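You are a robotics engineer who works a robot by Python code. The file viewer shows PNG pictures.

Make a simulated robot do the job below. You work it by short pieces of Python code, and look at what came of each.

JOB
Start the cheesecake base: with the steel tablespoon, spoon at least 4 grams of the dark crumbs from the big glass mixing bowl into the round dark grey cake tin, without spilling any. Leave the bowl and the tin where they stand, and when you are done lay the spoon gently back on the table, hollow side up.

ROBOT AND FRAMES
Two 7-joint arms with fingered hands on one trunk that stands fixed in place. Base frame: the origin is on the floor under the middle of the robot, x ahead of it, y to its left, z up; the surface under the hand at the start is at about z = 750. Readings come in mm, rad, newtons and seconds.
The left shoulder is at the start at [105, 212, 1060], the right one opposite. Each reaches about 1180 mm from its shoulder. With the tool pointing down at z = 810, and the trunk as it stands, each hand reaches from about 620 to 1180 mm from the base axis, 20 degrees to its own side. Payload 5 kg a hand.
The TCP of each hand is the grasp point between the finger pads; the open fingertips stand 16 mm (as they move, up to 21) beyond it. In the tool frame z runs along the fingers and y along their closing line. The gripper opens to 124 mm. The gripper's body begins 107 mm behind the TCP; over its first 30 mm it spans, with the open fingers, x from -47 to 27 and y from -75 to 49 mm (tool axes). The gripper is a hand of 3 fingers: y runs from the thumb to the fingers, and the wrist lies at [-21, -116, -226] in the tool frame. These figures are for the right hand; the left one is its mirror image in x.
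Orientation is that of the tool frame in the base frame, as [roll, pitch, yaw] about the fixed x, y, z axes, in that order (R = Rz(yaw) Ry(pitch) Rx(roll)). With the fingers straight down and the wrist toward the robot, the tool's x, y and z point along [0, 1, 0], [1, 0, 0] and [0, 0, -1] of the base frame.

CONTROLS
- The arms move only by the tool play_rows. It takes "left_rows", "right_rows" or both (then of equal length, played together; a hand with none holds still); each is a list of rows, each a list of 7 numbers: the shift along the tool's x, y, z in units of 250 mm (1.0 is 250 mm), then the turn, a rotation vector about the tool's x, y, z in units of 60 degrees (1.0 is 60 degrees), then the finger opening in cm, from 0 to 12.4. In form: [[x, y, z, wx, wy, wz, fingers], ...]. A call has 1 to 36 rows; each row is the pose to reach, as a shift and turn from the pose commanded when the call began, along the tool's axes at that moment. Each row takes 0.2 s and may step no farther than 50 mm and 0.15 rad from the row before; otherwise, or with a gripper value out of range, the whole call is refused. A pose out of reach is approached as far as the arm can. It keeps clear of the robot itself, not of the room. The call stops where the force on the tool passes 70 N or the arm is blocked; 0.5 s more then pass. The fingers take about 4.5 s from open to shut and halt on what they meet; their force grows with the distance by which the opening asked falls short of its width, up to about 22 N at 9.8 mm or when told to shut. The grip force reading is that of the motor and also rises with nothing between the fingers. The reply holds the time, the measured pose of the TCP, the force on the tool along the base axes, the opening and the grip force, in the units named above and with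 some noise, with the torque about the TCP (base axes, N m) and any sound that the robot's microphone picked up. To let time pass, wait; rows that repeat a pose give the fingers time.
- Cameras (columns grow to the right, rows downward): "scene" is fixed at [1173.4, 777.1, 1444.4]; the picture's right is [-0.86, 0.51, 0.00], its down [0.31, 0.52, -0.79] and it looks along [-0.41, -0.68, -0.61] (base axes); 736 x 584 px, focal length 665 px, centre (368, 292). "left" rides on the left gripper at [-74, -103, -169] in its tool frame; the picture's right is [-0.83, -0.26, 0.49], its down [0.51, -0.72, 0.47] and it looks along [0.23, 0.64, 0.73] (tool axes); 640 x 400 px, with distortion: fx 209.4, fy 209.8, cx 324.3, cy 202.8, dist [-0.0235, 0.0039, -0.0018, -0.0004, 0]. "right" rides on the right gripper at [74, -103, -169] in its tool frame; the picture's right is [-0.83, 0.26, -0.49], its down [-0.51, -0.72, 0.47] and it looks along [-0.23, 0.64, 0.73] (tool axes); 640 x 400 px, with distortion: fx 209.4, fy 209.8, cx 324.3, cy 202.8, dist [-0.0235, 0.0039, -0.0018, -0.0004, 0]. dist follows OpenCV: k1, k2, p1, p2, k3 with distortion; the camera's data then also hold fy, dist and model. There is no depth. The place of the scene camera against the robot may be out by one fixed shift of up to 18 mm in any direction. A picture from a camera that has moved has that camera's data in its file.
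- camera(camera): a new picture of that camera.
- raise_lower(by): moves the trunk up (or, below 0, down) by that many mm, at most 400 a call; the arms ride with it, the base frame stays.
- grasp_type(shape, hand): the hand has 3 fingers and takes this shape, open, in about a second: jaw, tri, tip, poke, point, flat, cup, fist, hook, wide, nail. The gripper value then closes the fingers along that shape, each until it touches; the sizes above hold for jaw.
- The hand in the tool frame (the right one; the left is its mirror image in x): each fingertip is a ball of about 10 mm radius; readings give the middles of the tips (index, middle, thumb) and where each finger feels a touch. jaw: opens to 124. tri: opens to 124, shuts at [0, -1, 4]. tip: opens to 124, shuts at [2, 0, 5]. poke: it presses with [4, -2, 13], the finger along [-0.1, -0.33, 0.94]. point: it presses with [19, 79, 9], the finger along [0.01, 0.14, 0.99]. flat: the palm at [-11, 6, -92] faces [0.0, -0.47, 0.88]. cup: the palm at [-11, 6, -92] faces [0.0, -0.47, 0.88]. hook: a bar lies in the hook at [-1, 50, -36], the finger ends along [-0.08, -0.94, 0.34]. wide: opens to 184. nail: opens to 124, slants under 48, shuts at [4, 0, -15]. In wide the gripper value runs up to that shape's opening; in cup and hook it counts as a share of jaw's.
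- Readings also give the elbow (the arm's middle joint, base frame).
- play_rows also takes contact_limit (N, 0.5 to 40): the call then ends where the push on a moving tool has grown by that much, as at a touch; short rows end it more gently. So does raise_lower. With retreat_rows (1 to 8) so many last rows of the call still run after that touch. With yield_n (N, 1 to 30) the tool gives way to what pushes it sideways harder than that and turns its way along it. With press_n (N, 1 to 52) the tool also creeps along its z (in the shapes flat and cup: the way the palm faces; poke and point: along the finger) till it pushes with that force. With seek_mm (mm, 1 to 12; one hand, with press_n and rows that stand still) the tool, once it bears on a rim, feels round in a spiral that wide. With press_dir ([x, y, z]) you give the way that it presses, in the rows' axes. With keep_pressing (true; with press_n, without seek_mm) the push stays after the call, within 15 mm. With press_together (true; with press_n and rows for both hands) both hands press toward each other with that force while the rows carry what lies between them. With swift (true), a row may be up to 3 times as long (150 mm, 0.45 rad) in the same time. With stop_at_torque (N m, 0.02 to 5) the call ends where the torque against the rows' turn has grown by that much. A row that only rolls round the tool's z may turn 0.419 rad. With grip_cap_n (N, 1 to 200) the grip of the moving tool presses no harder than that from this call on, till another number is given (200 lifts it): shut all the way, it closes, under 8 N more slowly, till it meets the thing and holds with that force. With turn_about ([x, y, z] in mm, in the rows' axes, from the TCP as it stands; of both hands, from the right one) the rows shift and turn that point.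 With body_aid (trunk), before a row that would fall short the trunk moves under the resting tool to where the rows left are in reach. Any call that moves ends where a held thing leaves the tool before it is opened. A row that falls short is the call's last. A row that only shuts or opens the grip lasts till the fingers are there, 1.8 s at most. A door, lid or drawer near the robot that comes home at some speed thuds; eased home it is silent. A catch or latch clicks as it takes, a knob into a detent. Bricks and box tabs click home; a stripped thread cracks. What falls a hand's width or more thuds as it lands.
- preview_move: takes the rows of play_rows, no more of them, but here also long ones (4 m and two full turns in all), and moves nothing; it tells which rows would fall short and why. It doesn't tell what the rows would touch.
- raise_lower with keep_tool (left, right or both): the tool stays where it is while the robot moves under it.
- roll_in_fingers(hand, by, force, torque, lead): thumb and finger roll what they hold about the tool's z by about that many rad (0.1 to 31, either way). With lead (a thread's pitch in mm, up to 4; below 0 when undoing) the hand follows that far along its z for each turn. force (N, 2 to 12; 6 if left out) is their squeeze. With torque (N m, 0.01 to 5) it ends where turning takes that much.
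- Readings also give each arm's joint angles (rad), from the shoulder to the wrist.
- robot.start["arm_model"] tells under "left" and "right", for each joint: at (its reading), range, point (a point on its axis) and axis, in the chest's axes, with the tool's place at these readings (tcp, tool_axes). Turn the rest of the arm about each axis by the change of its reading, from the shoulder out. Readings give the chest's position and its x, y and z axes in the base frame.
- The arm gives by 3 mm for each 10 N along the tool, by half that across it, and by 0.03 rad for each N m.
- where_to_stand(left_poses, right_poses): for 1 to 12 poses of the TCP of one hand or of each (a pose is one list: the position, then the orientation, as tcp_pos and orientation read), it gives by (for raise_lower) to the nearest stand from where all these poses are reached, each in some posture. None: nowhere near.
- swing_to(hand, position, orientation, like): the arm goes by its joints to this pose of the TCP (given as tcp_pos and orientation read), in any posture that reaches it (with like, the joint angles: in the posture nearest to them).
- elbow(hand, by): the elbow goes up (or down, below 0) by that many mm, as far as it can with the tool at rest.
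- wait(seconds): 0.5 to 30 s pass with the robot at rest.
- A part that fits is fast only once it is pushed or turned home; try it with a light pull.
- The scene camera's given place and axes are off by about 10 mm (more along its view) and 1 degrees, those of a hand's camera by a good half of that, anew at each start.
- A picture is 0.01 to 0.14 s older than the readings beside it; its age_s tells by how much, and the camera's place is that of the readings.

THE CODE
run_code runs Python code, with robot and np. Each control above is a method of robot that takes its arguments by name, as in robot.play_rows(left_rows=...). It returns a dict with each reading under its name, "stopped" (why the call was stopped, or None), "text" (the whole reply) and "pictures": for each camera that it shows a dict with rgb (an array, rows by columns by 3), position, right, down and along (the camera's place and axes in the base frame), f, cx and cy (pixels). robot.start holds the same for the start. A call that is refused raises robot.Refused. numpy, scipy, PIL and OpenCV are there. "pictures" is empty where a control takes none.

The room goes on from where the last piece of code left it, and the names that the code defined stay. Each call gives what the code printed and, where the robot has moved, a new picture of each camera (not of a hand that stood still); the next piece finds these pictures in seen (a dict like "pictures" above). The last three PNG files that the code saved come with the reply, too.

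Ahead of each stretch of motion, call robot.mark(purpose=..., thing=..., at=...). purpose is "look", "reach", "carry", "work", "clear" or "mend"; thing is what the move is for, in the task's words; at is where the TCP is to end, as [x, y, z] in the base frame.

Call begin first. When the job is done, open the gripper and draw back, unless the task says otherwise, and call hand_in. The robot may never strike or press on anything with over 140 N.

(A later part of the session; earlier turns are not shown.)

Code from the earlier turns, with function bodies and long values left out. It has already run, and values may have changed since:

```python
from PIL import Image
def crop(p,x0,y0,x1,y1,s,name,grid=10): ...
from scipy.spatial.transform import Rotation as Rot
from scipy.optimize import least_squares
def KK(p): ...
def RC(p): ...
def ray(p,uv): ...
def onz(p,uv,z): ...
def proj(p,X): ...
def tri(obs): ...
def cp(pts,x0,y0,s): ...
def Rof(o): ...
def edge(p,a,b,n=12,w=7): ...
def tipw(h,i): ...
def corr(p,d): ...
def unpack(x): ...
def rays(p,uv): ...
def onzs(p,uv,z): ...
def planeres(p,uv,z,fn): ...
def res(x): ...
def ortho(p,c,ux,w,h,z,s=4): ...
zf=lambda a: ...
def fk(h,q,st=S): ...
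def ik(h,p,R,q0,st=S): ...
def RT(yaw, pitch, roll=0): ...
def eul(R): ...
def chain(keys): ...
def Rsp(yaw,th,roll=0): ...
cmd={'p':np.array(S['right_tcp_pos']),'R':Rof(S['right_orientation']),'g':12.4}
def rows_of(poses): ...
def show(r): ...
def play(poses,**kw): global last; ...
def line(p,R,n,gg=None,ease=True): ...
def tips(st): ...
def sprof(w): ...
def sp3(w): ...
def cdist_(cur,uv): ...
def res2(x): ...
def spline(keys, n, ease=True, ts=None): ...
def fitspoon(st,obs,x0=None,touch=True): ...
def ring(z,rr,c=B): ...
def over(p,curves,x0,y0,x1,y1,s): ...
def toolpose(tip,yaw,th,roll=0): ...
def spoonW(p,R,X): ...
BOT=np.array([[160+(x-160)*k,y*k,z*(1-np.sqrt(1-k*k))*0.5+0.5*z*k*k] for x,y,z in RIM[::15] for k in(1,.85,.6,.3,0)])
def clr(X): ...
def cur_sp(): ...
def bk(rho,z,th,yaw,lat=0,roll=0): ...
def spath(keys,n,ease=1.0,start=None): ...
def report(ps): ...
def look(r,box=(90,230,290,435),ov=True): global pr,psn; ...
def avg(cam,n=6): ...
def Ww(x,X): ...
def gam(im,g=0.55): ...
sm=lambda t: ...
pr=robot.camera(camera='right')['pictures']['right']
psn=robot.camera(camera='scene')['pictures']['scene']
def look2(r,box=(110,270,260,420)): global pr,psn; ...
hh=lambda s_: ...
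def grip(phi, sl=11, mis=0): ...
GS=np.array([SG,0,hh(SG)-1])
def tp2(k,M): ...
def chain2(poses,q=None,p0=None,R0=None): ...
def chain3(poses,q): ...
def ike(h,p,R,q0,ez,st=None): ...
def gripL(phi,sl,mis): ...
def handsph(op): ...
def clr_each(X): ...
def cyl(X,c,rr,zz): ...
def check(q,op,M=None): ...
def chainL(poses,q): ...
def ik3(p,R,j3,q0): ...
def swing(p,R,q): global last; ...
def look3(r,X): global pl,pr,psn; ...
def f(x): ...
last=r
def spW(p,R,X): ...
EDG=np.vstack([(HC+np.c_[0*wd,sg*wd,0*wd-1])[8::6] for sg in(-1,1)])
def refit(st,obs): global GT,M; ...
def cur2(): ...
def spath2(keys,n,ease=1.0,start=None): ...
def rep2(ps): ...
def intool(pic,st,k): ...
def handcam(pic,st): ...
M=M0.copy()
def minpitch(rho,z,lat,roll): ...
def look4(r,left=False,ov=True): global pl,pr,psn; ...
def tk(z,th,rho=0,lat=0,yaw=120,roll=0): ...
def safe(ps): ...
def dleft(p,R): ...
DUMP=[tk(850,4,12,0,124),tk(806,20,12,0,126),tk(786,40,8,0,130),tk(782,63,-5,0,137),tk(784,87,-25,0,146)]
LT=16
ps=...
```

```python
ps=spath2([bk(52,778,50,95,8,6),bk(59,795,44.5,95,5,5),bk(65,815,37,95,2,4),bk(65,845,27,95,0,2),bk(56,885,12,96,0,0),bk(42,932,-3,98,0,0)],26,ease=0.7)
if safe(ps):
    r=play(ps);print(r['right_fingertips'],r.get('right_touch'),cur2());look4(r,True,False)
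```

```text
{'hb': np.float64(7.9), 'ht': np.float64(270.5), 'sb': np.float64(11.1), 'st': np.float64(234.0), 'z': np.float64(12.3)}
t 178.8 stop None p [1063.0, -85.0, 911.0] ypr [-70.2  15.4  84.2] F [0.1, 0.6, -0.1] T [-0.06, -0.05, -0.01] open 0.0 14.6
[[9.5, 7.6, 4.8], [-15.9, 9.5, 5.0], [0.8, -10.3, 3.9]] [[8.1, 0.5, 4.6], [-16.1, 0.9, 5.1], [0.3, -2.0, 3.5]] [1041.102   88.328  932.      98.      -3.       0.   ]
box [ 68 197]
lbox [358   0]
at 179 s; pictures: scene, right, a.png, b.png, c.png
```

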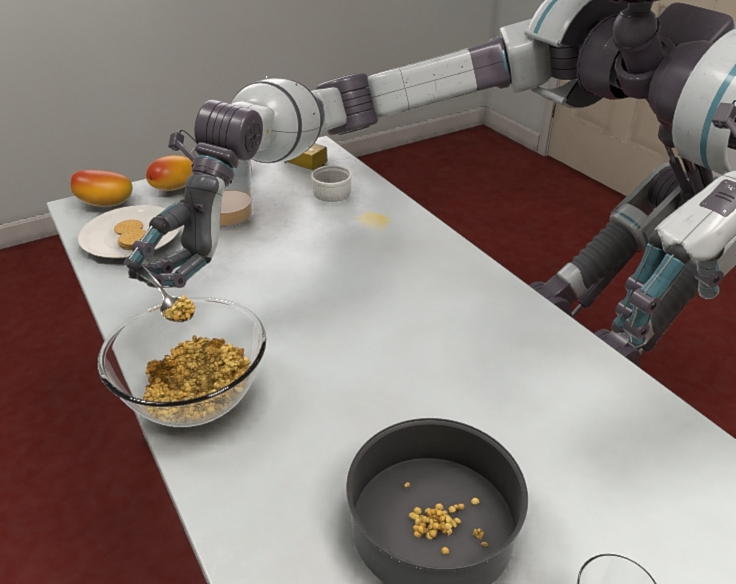

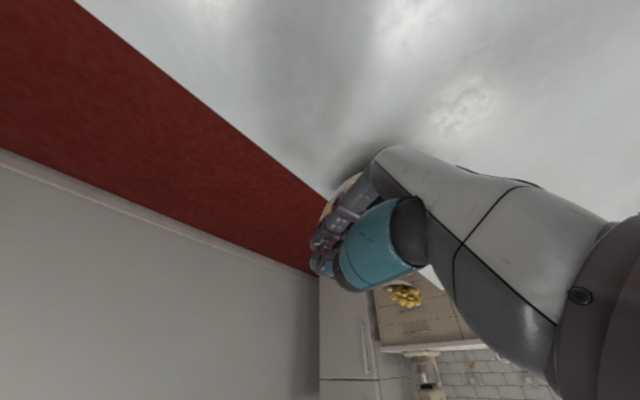

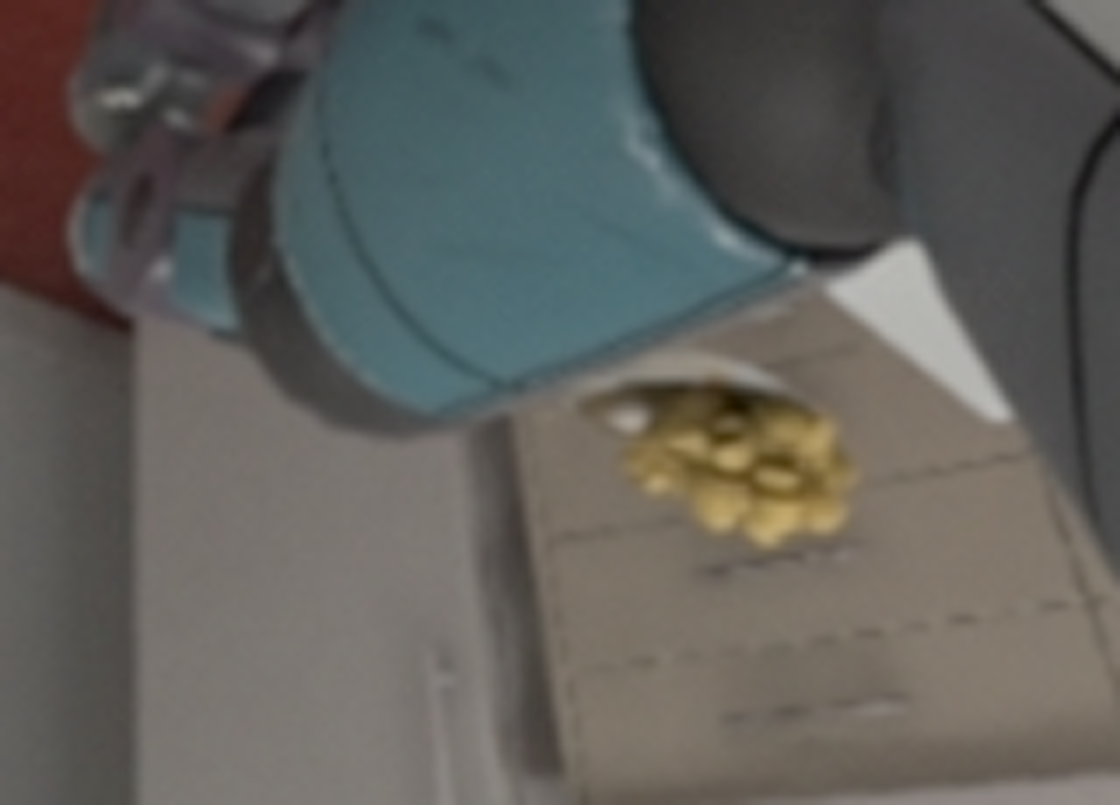

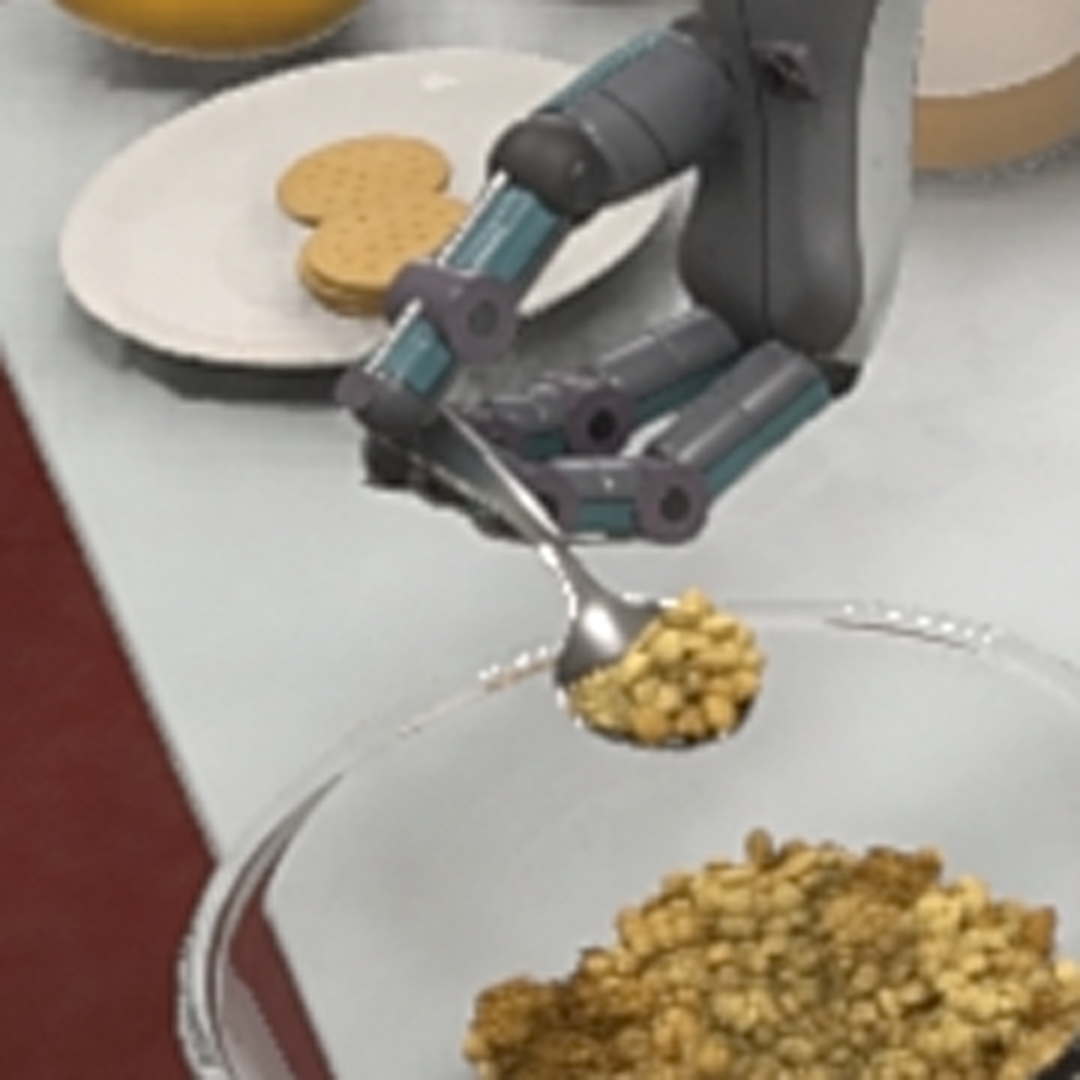

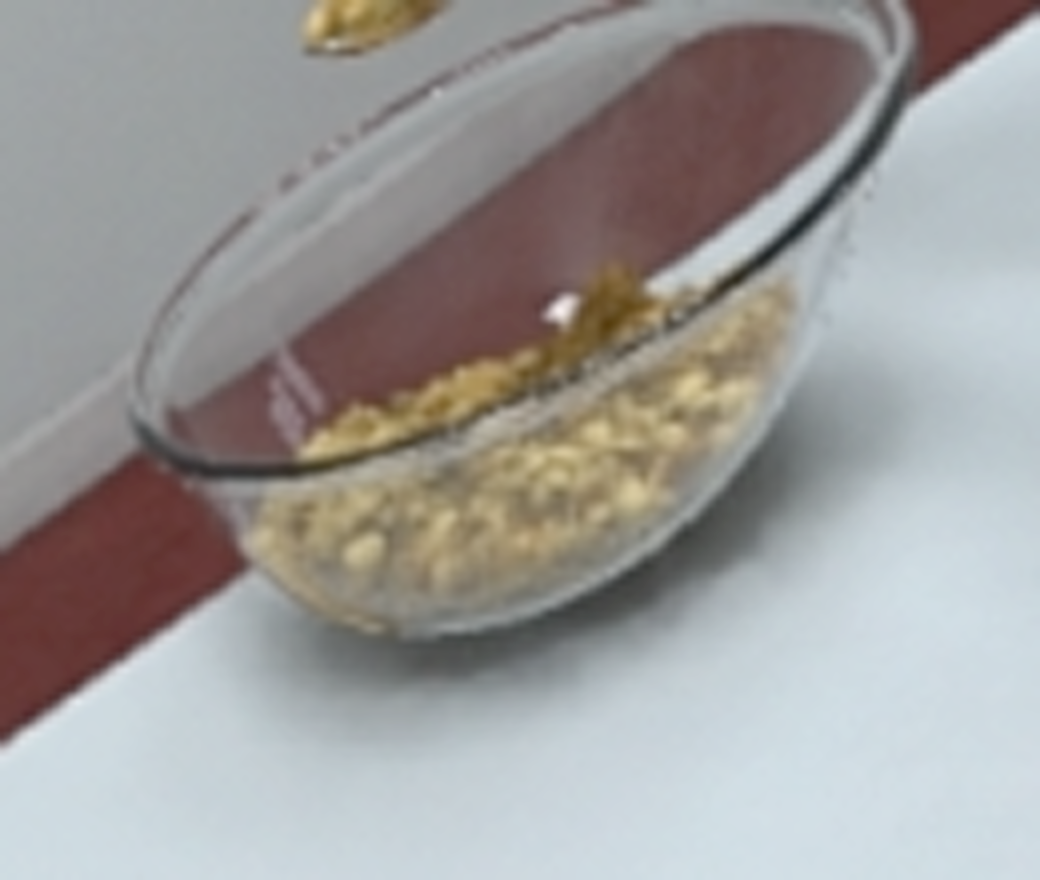

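```python
ps=spath2([np.r_[1010,150,950,105,-4,1],np.r_[925,300,945,117,-4,1],tk(895,-2,10,0,124,1)],32)
if safe(ps):
    robot.mark(purpose='carry',thing='dark crumbs to the round dark grey cake tin',at=ps[-1][0].round(1).tolist())
    r=play(ps);pk=robot.camera(camera='right')['pictures']['right']
    ps=spath2(DUMP,24)
    if not r['stopped'] and safe(ps) and min(dleft(*q[:2]) for q in ps)>25:
        robot.mark(purpose='work',thing='dark crumbs into the round dark grey cake tin',at=ps[-1][0].round(1).tolist())
        r=play(ps)
    print(r['right_fingertips'],r.get('right_touch'));look4(r,True,False);crop(psn,335,405,545,584,5,'b.png',0)
    Image.fromarray(gam(np.hstack([over(pk,[],360,260,460,345,7),over(pr,[],360,260,460,345,7)]),.8)).save('a.png')
```

```text
{'hb': np.float64(14.8), 'ht': np.float64(38.2), 'sb': np.float64(58.4), 'st': np.float64(64.3), 'z': np.float64(116.6)}
t 185.7 stop None p [959.7, 267.9, 877.5] ypr [-44.9  14.8  82.9] F [0.2, -0.8, -0.3] T [-0.03, -0.02, -0.05] open 0.0 15.3
{'hb': np.float64(75.3), 'ht': np.float64(27.5), 'sb': np.float64(100.1), 'st': np.float64(19.7), 'z': np.float64(25.9)}
t 190.8 stop None p [905.0, 379.6, 960.5] ypr [  1.6 -70.8  46.6] F [-0.9, 0.2, -0.2] T [0.01, 0.02, 0.03] open 0.0 14.9
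[[9.2, 7.8, 4.4], [-14.8, 8.5, 5.2], [0.2, -9.2, 4.1]] [[9.0, 1.9, 5.0], [-14.0, 0.4, 4.7], [1.1, -2.5, 3.7]]
box [317 364]
lbox [254  78]
at 191 s; pictures: scene, right, c.png, b.png, a.png
```

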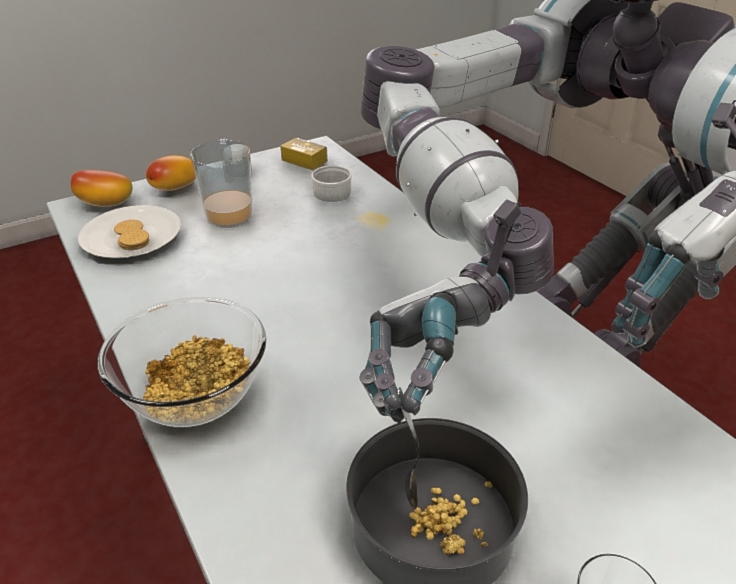

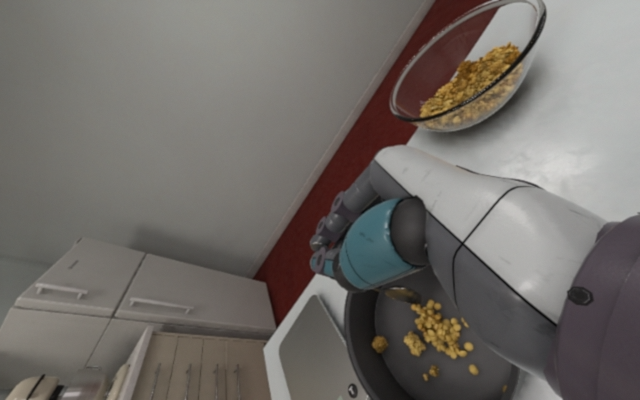

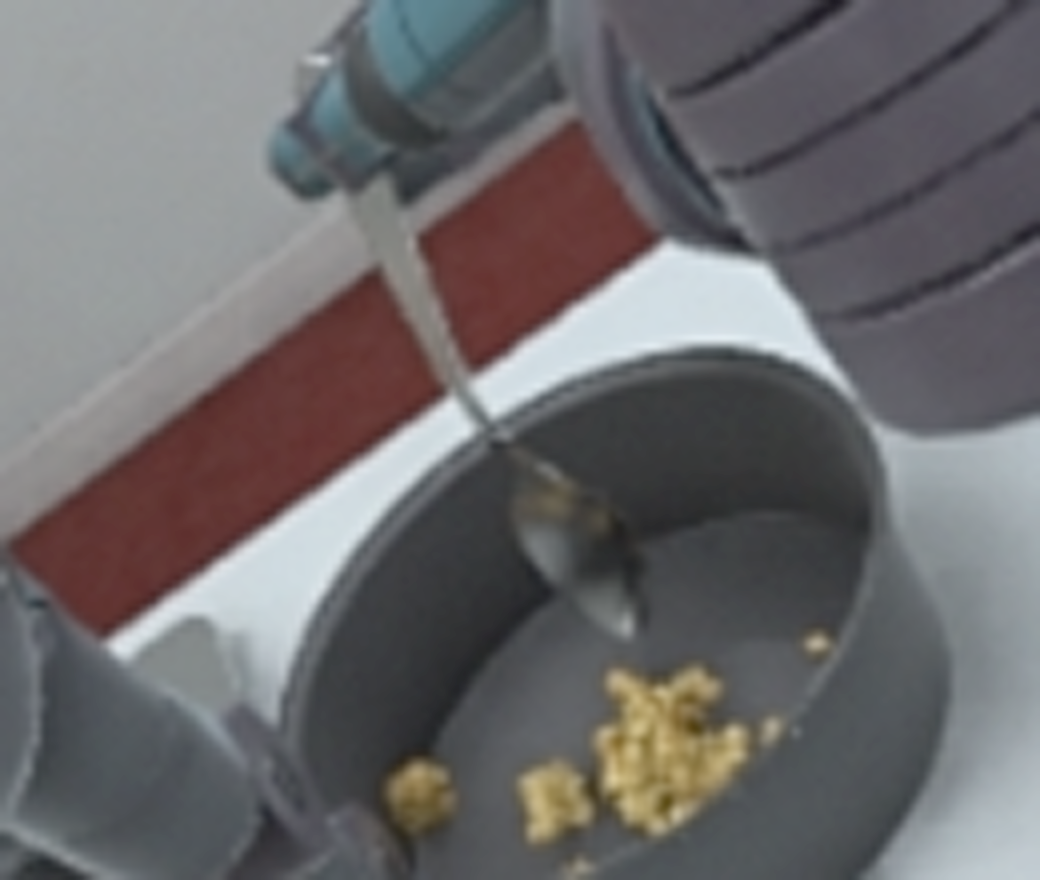

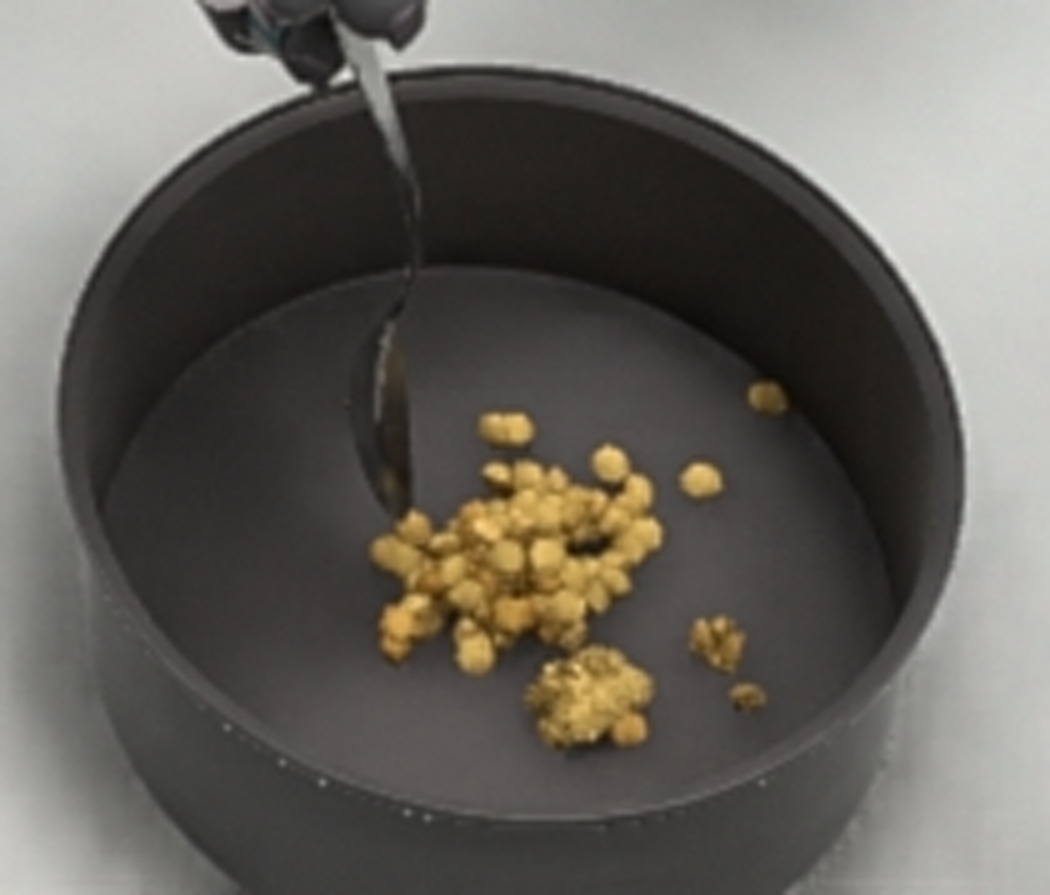

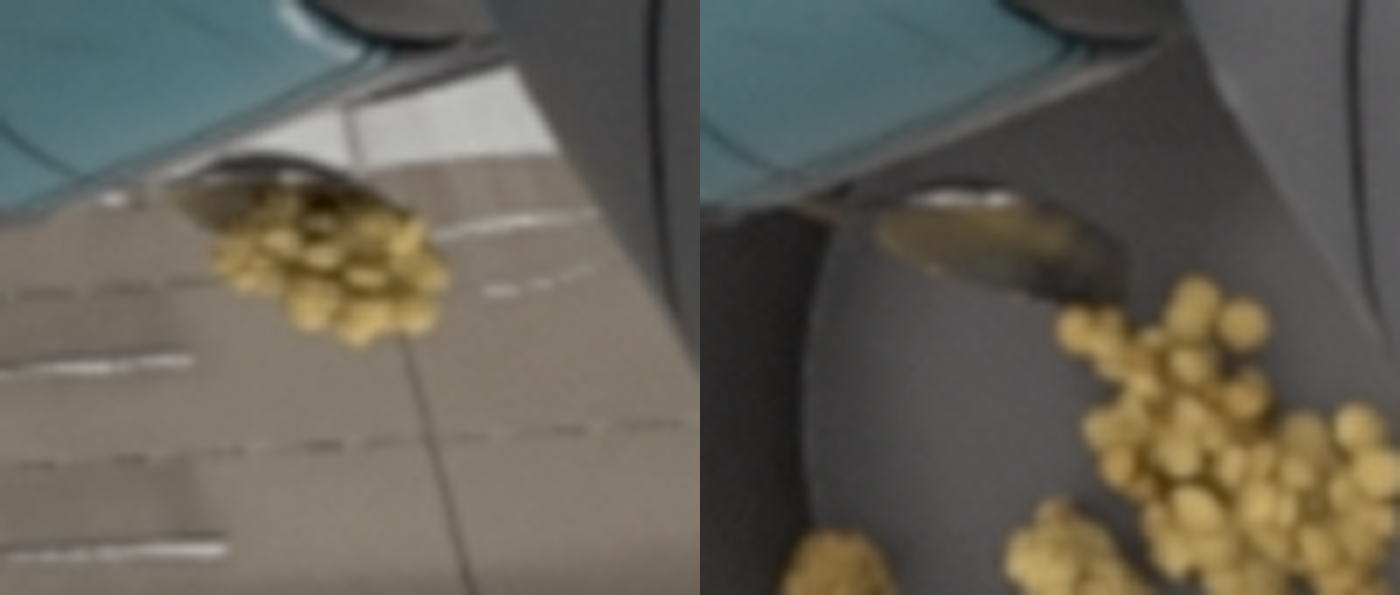

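```python
def fingerlow(p,R,op=0):
    o=op/2;zs=[]
    for c in([8,7.5+o,5],[-15.5,8.5+o,5],[0,-10-o,3.5]): zs.append((p+R@c)[2]-9.5)
    for c in([8,4.5+o,16],[-15.5,5.3+o,16],[0,-7-o,16]):
        for dx in(-5.7,5.7): zs.append((p+R@(np.array(c)+[dx,0,0]))[2])
    for c in([7,16+.85*o,-10],[-17,22+.85*o,-7],[-18,42+.5*o,-36]):
        for dx in(-11,11): zs.append((p+R@(np.array(c)+[dx,0,0]))[2]-10.5*np.sqrt(1-R[2,0]**2))
    return min(zs)
RL=50
def f(x):
    p,R=tp2(np.r_[697,50,x[0],111,x[1],RL],M);return [spW(p,R,BOT)[:,2].min()-749,fingerlow(p,R)-751.5]
x=least_squares(f,[770,0]).x;KF=np.r_[697,50,x[0],111,x[1],RL];pf,Rf=tp2(KF,M)
print(KF,pf,'z axis',Rf[:,2],'handle low',spW(pf,Rf,EDG)[:,2].min()-749,'centre',spW(pf,Rf,GS)[0])
ps=spath2([tk(862,74,-35,0,138),np.r_[815,270,880,125,50,10],np.r_[730,110,835,114,16,36],KF+[0,0,18,0,0,0]],32)
print('min finger',min(fingerlow(*q[:2]) for q in ps)-749)
pv=robot.preview_move(right_rows=rows_of(ps+[(pf,Rf,0)]))['text'];print(pv)
q=np.array(r['right_joint angles'])
for p_,R_,_ in ps[3::4]: q,er=ik('right',p_,R_,q,last);print(q.round(2),check(q,0,M))
if safe(ps) and min(dleft(*q[:2]) for q in ps)>25 and pv.startswith('every'):
    robot.mark(purpose='carry',thing='steel tablespoon back to the table',at=pf.round(1).tolist())
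    r=play(ps);print(r['right_fingertips'],r.get('right_touch'),r['right_elbow']);look4(r,True)
```

```text
[697.     50.    764.336 111.      3.665  50.   ] [ 751.573 -117.849  770.808] z axis [ 0.441  0.35  -0.826] handle low 12.83349478526668 centre [ 751.235 -114.59   768.402]
min finger 20.500000000000114
every row is in reach
right fingertips at the last pose, as now bent (base frame): [[750.0, -126.0, 760.0], [742.0, -103.0, 766.0], [761.0, -116.0, 772.0]]
[ 2.28 -0.07 -1.66  1.34 -2.69  1.22  0.05] [916. 372. 986.] glass 290 table 200 bowl 208 elbow [ 579. -142. 1084.] tip [893. 391. 812.] [144.  83.  -0.]
[ 2.31 -0.05 -1.55  1.3  -2.55  1.27  0.04] [ 937.  342. 1029.] glass 292 table 239 bowl 208 elbow [ 579. -152. 1100.] tip [895. 383. 862.] [138.  74.  -0.]
[ 2.28  0.08 -1.46  1.46 -2.42  1.47  0.21] [ 916.  253. 1025.] glass 249 table 233 bowl 172 elbow [ 583. -212. 1092.] tip [857. 328. 876.] [130.  60.   4.]
[ 2.22  0.26 -1.35  1.68 -2.23  1.68  0.45] [868. 131. 995.] glass 193 table 207 bowl 145 elbow [ 576. -302. 1065.] tip [800. 244. 878.] [123.  45.  13.]
[ 2.1   0.44 -1.23  1.78 -1.98  1.76  0.63] [827.  21. 934.] glass 160 table 156 bowl 118 elbow [ 550. -386. 1018.] tip [759. 166. 859.] [117.  28.  25.]
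[ 1.99  0.59 -1.15  1.81 -1.76  1.77  0.71] [788. -58. 869.] glass 145 table 99 bowl 144 elbow [ 512. -450.  976.] tip [726. 103. 831.] [114.  15.  37.]
[ 1.89  0.67 -1.12  1.79 -1.62  1.76  0.71] [ 761. -103.  812.] glass 119 table 42 bowl 184 elbow [ 483. -484.  946.] tip [705.  64. 798.] [112.   6.  46.]
[ 1.86  0.7  -1.11  1.76 -1.57  1.76  0.69] [ 752. -118.  789.] glass 102 table 18 bowl 200 elbow [ 472. -494.  936.] tip [697.  50. 782.] [111.   4.  50.]
{'hb': np.float64(117.5), 'ht': np.float64(100.6), 'sb': np.float64(127.2), 'st': np.float64(53.4), 'z': np.float64(11.0)}
t 197.6 stop None p [752.6, -118.5, 787.4] ypr [-71.6  13.1  31.9] F [-0.5, 0.9, -0.2] T [-0.04, 0.0, 0.0] open 0.0 15.1
[[9.2, 7.8, 4.4], [-14.9, 7.5, 5.0], [0.7, -9.5, 3.5]] [[9.2, 0.9, 5.1], [-15.9, 1.1, 4.2], [1.1, -0.6, 3.3]] [472.5, -497.6, 949.4]
box [261 193]
lbox [499  25]
at 198 s; pictures: scene, right, a.png, b.png, c.png
```

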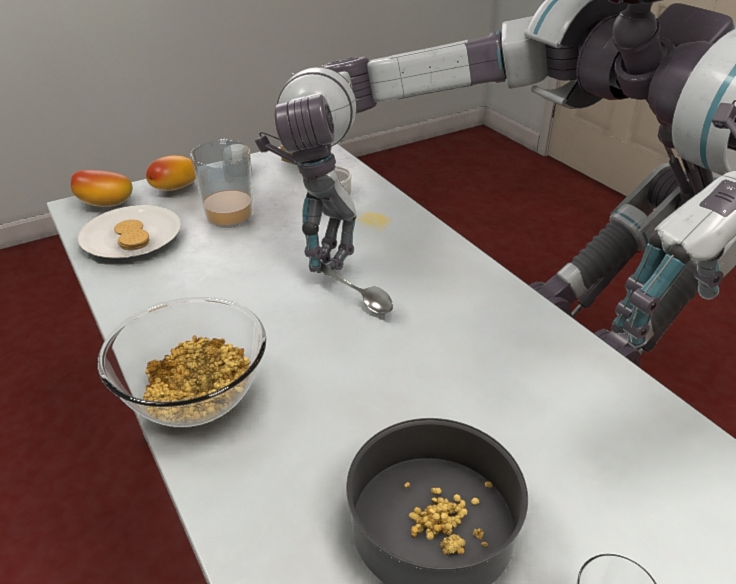

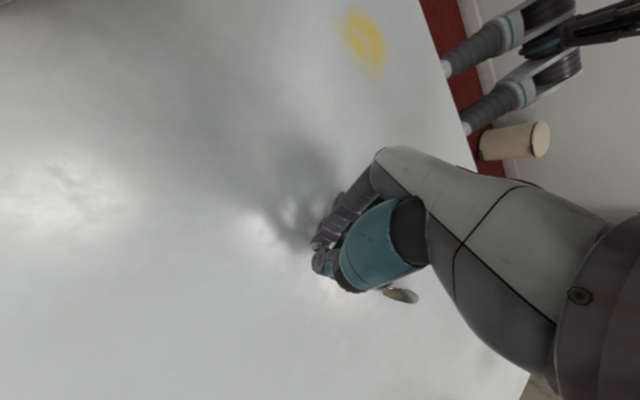

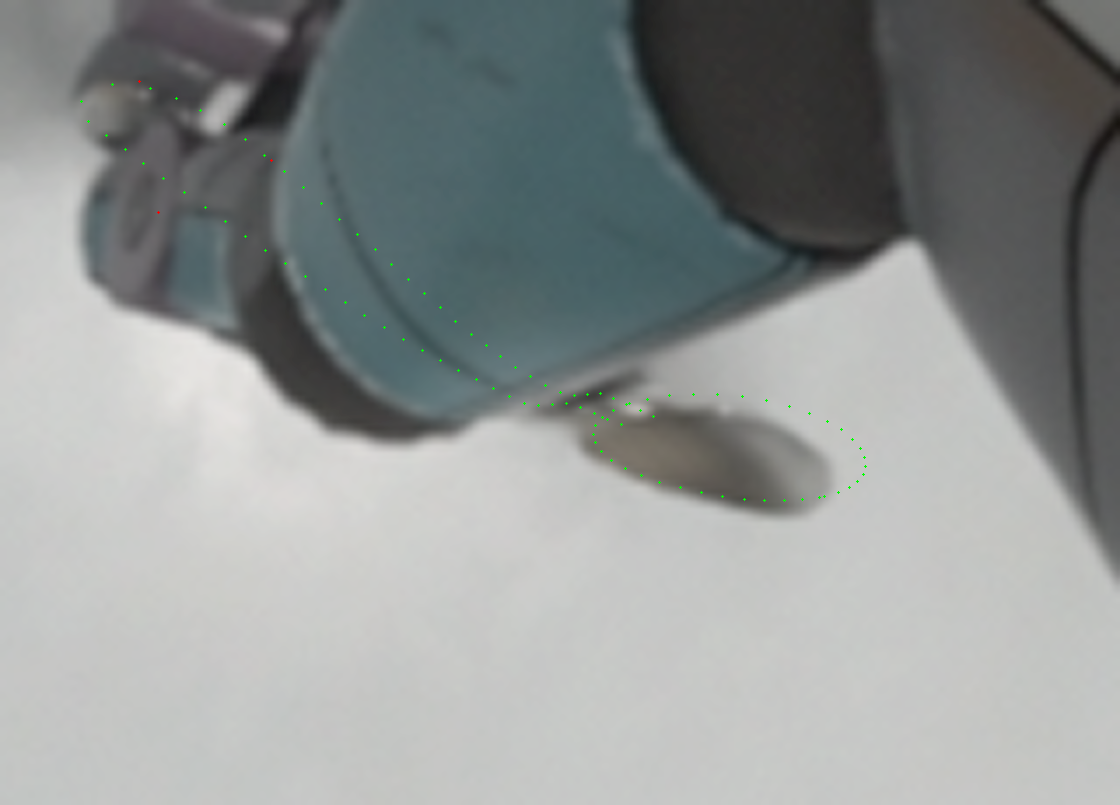

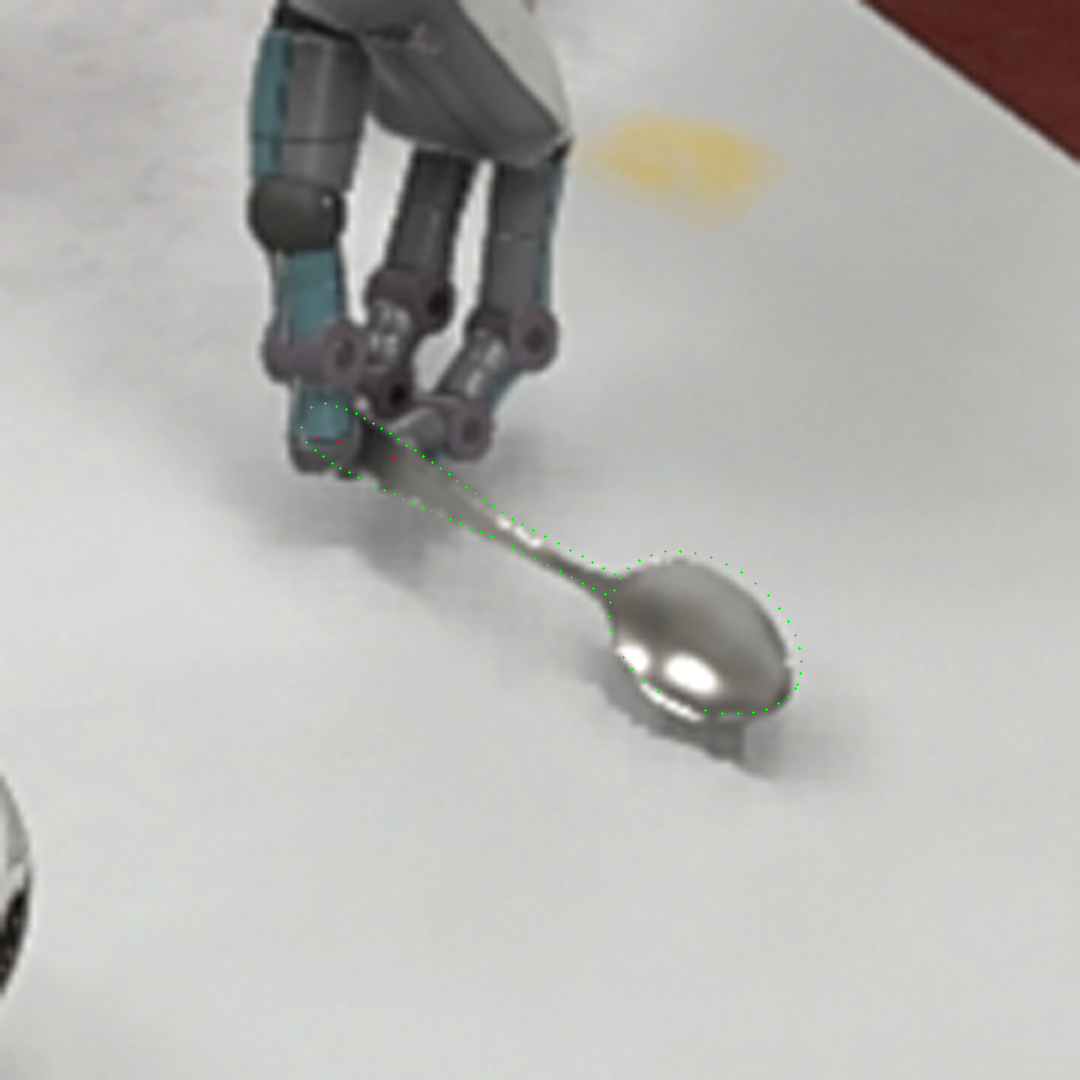

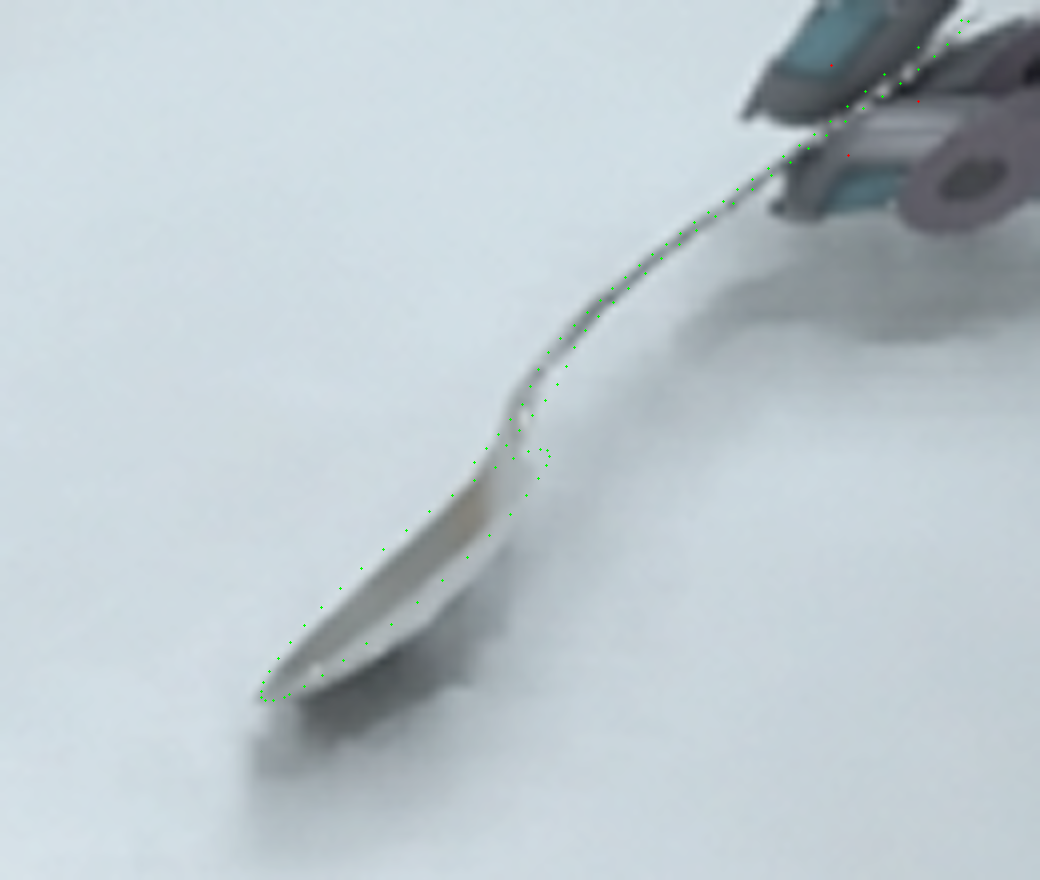

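```python
pf2,Rf2=tp2(KF+[0,0,1.5,0,-1.0,0],M);print(pf2,fingerlow(pf2,Rf2))
r=play(line(pf2,Rf2,8),contact_limit=2.5);print(r['right_fingertips'],r.get('right_touch'));look4(r,True,False)
```

```text
[ 751.604 -117.929  769.231] 749.8236303111715
resync [ 0.096 -0.171  2.369]
t 199.7 stop stopped in row 8 (right hand): the force on the tool changed by as much as was asked; the commanded pose now lies on the row's line, as far along as the tool got p [751.7, -118.1, 771.6] ypr [-71.3  13.9  32.1] F [-0.1, -0.3, -0.1] T [-0.02, 0.0, 0.0] open 0.0 14.9
[[9.2, 6.8, 4.6], [-14.9, 7.5, 5.0], [0.9, -10.5, 2.6]] [[8.4, 1.5, 5.2], [-16.4, 0.5, 4.5], [0.6, -2.1, 4.2]]
box [262 200]
lbox [497  32]
at 200 s; pictures: scene, right, a.png, b.png, c.png
```

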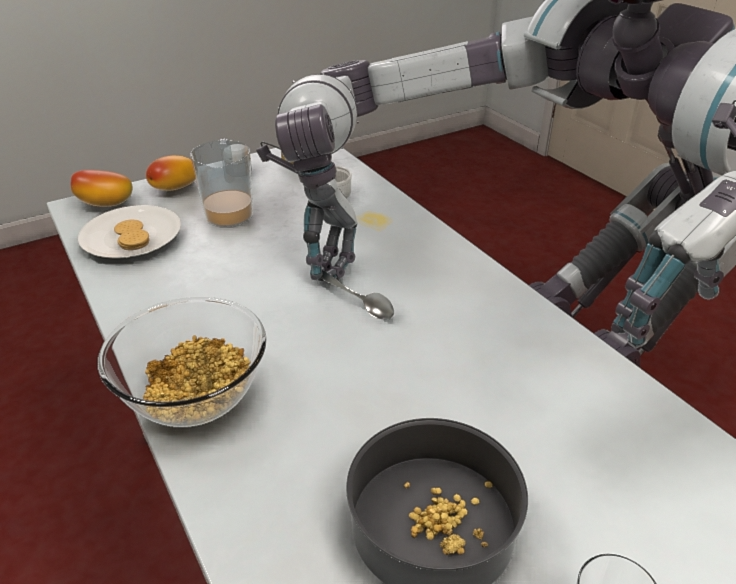

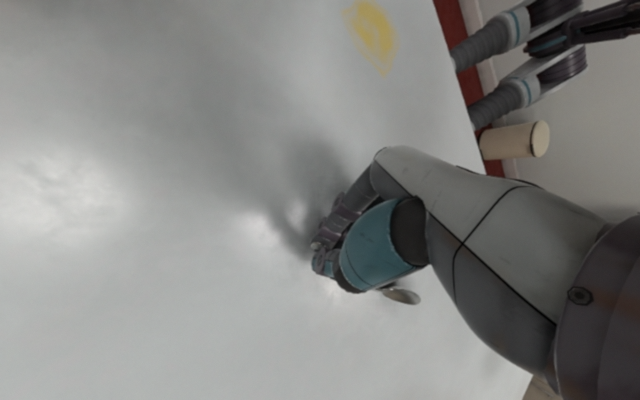

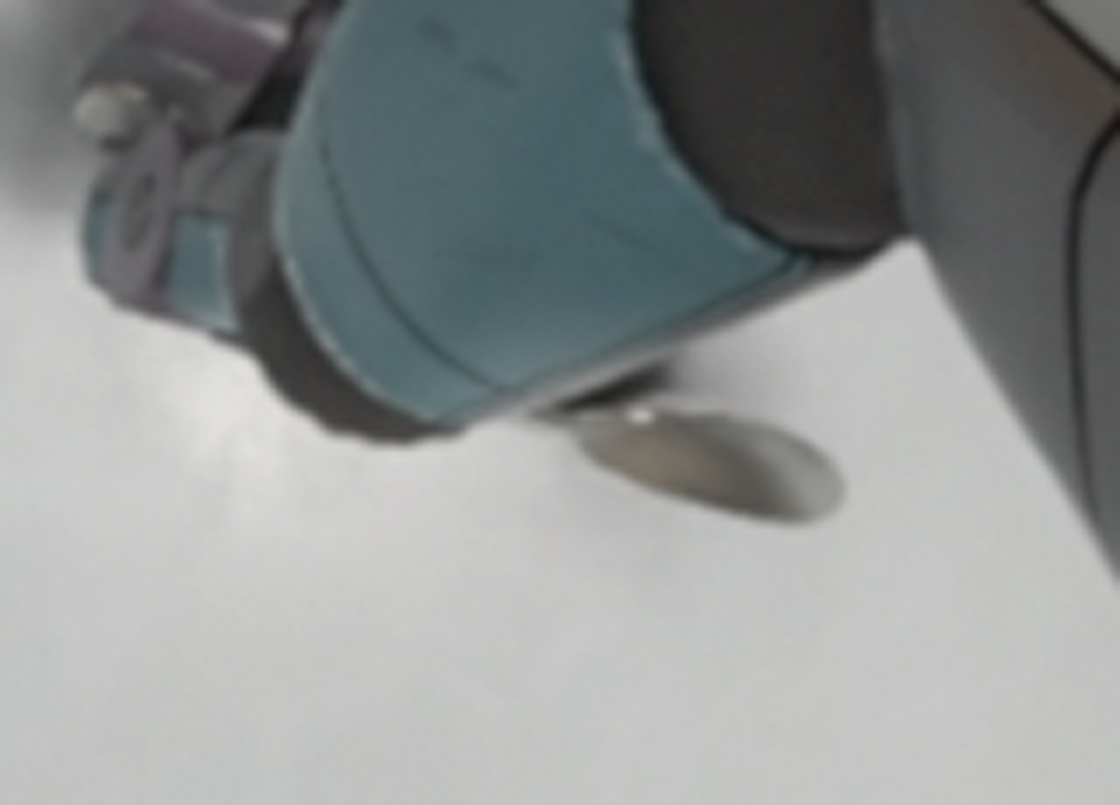

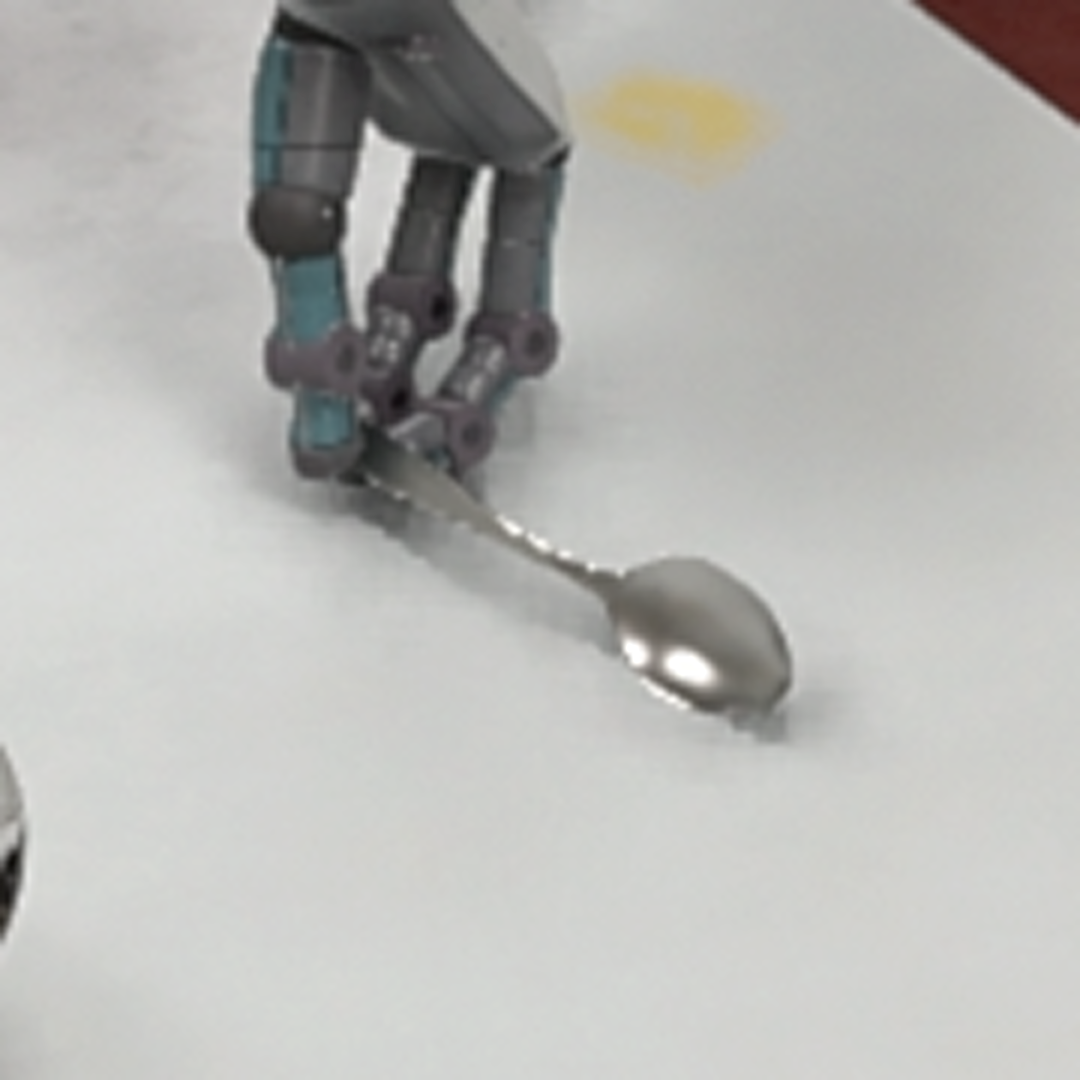

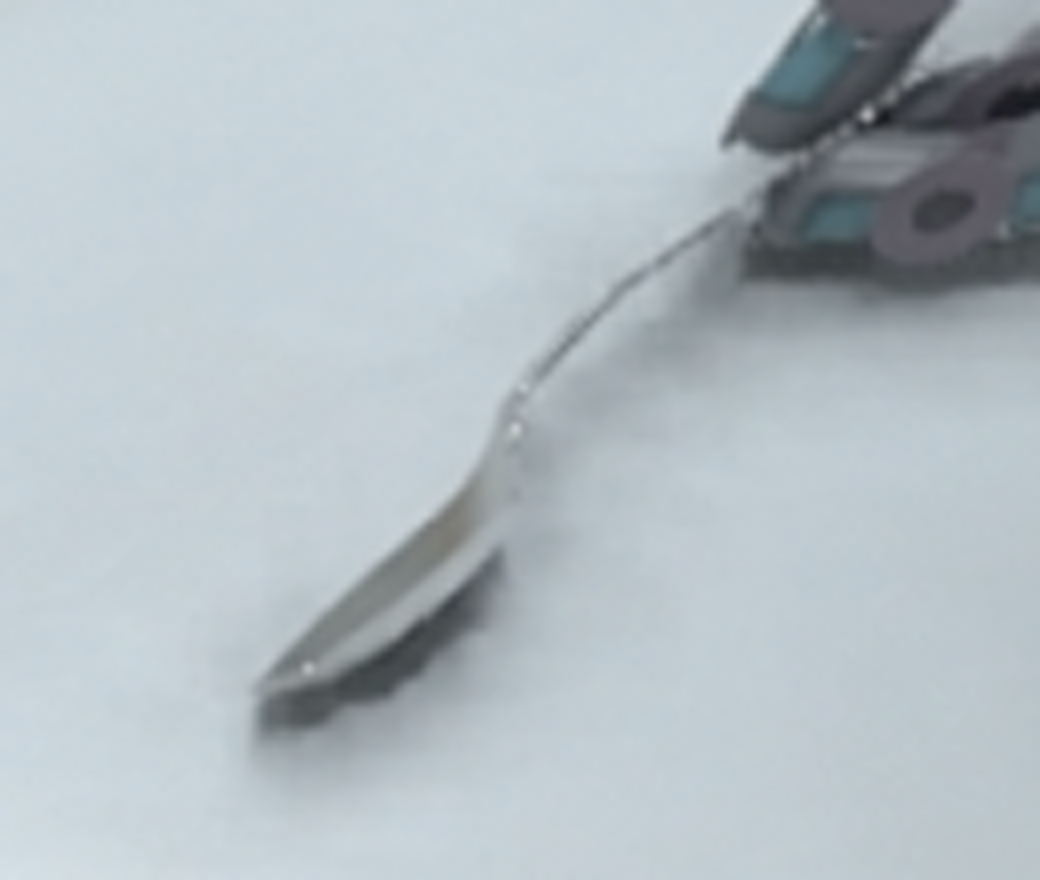

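```python
p0=cmd['p'].copy();R0=cmd['R'].copy();z0=fingerlow(p0,R0);c0=p0+R0@[-4,8,5];hd=np.array([np.cos(np.radians(111)),np.sin(np.radians(111)),0])
def relpose(op,dr,back=0):
    R=Rot.from_rotvec(hd*np.radians(dr)).as_matrix()@R0;p=c0-R@[-4,8+op/2,5]+back*np.array([-hd[1],hd[0],0]);p[2]+=z0-fingerlow(p,R,op);return p,R,op/10
ps=[relpose(3.2*i,10*sm((i-2)/7)) for i in range(1,10)]
print(robot.preview_move(right_rows=rows_of(ps))['text'])
robot.mark(purpose='clear',thing='steel tablespoon',at=ps[-1][0].round(1).tolist())
r=play(ps);print(r['text'][r['text'].find('right_finger'):]);look4(r,True,False)
```

```text
every row is in reach
right fingertips at the last pose, as now bent (base frame): [[763.0, -123.0, 767.0], [756.0, -100.0, 773.0], [776.0, -113.0, 777.0]]
t 201.9 stop None p [766.2, -114.4, 776.1] ypr [-73.9  13.5  21.8] F [-1.0, -0.3, 1.3] T [0.01, 0.01, 0.0] open 28.4 0.1
right_fingertips: [[9.7, 23.0, 4.8], [-16.1, 23.6, 4.5], [0.4, -25.1, 3.3]]
right_touch: [[13.9, 23.3, 15.8], -, -]
right_joint angles: [1.974, 0.63, -1.267, 1.58, -1.424, 1.796, 0.654]
right_elbow: [500.2, -467.8, 966.6]
right joints allow a turn about the tool's z of: [2.443, -4.538]
trunk travel left (down, up): [-247.0, 316.0]
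chest position: [90.8, 0.3, 1070.8]
chest axes: [[0.7927, 0.0, -0.6096], [0.0, 1.0, 0.0], [0.6096, -0.0001, 0.7927]]
box [256 202]
lbox [488  28]
at 202 s; pictures: scene, right, a.png, b.png, c.png
```

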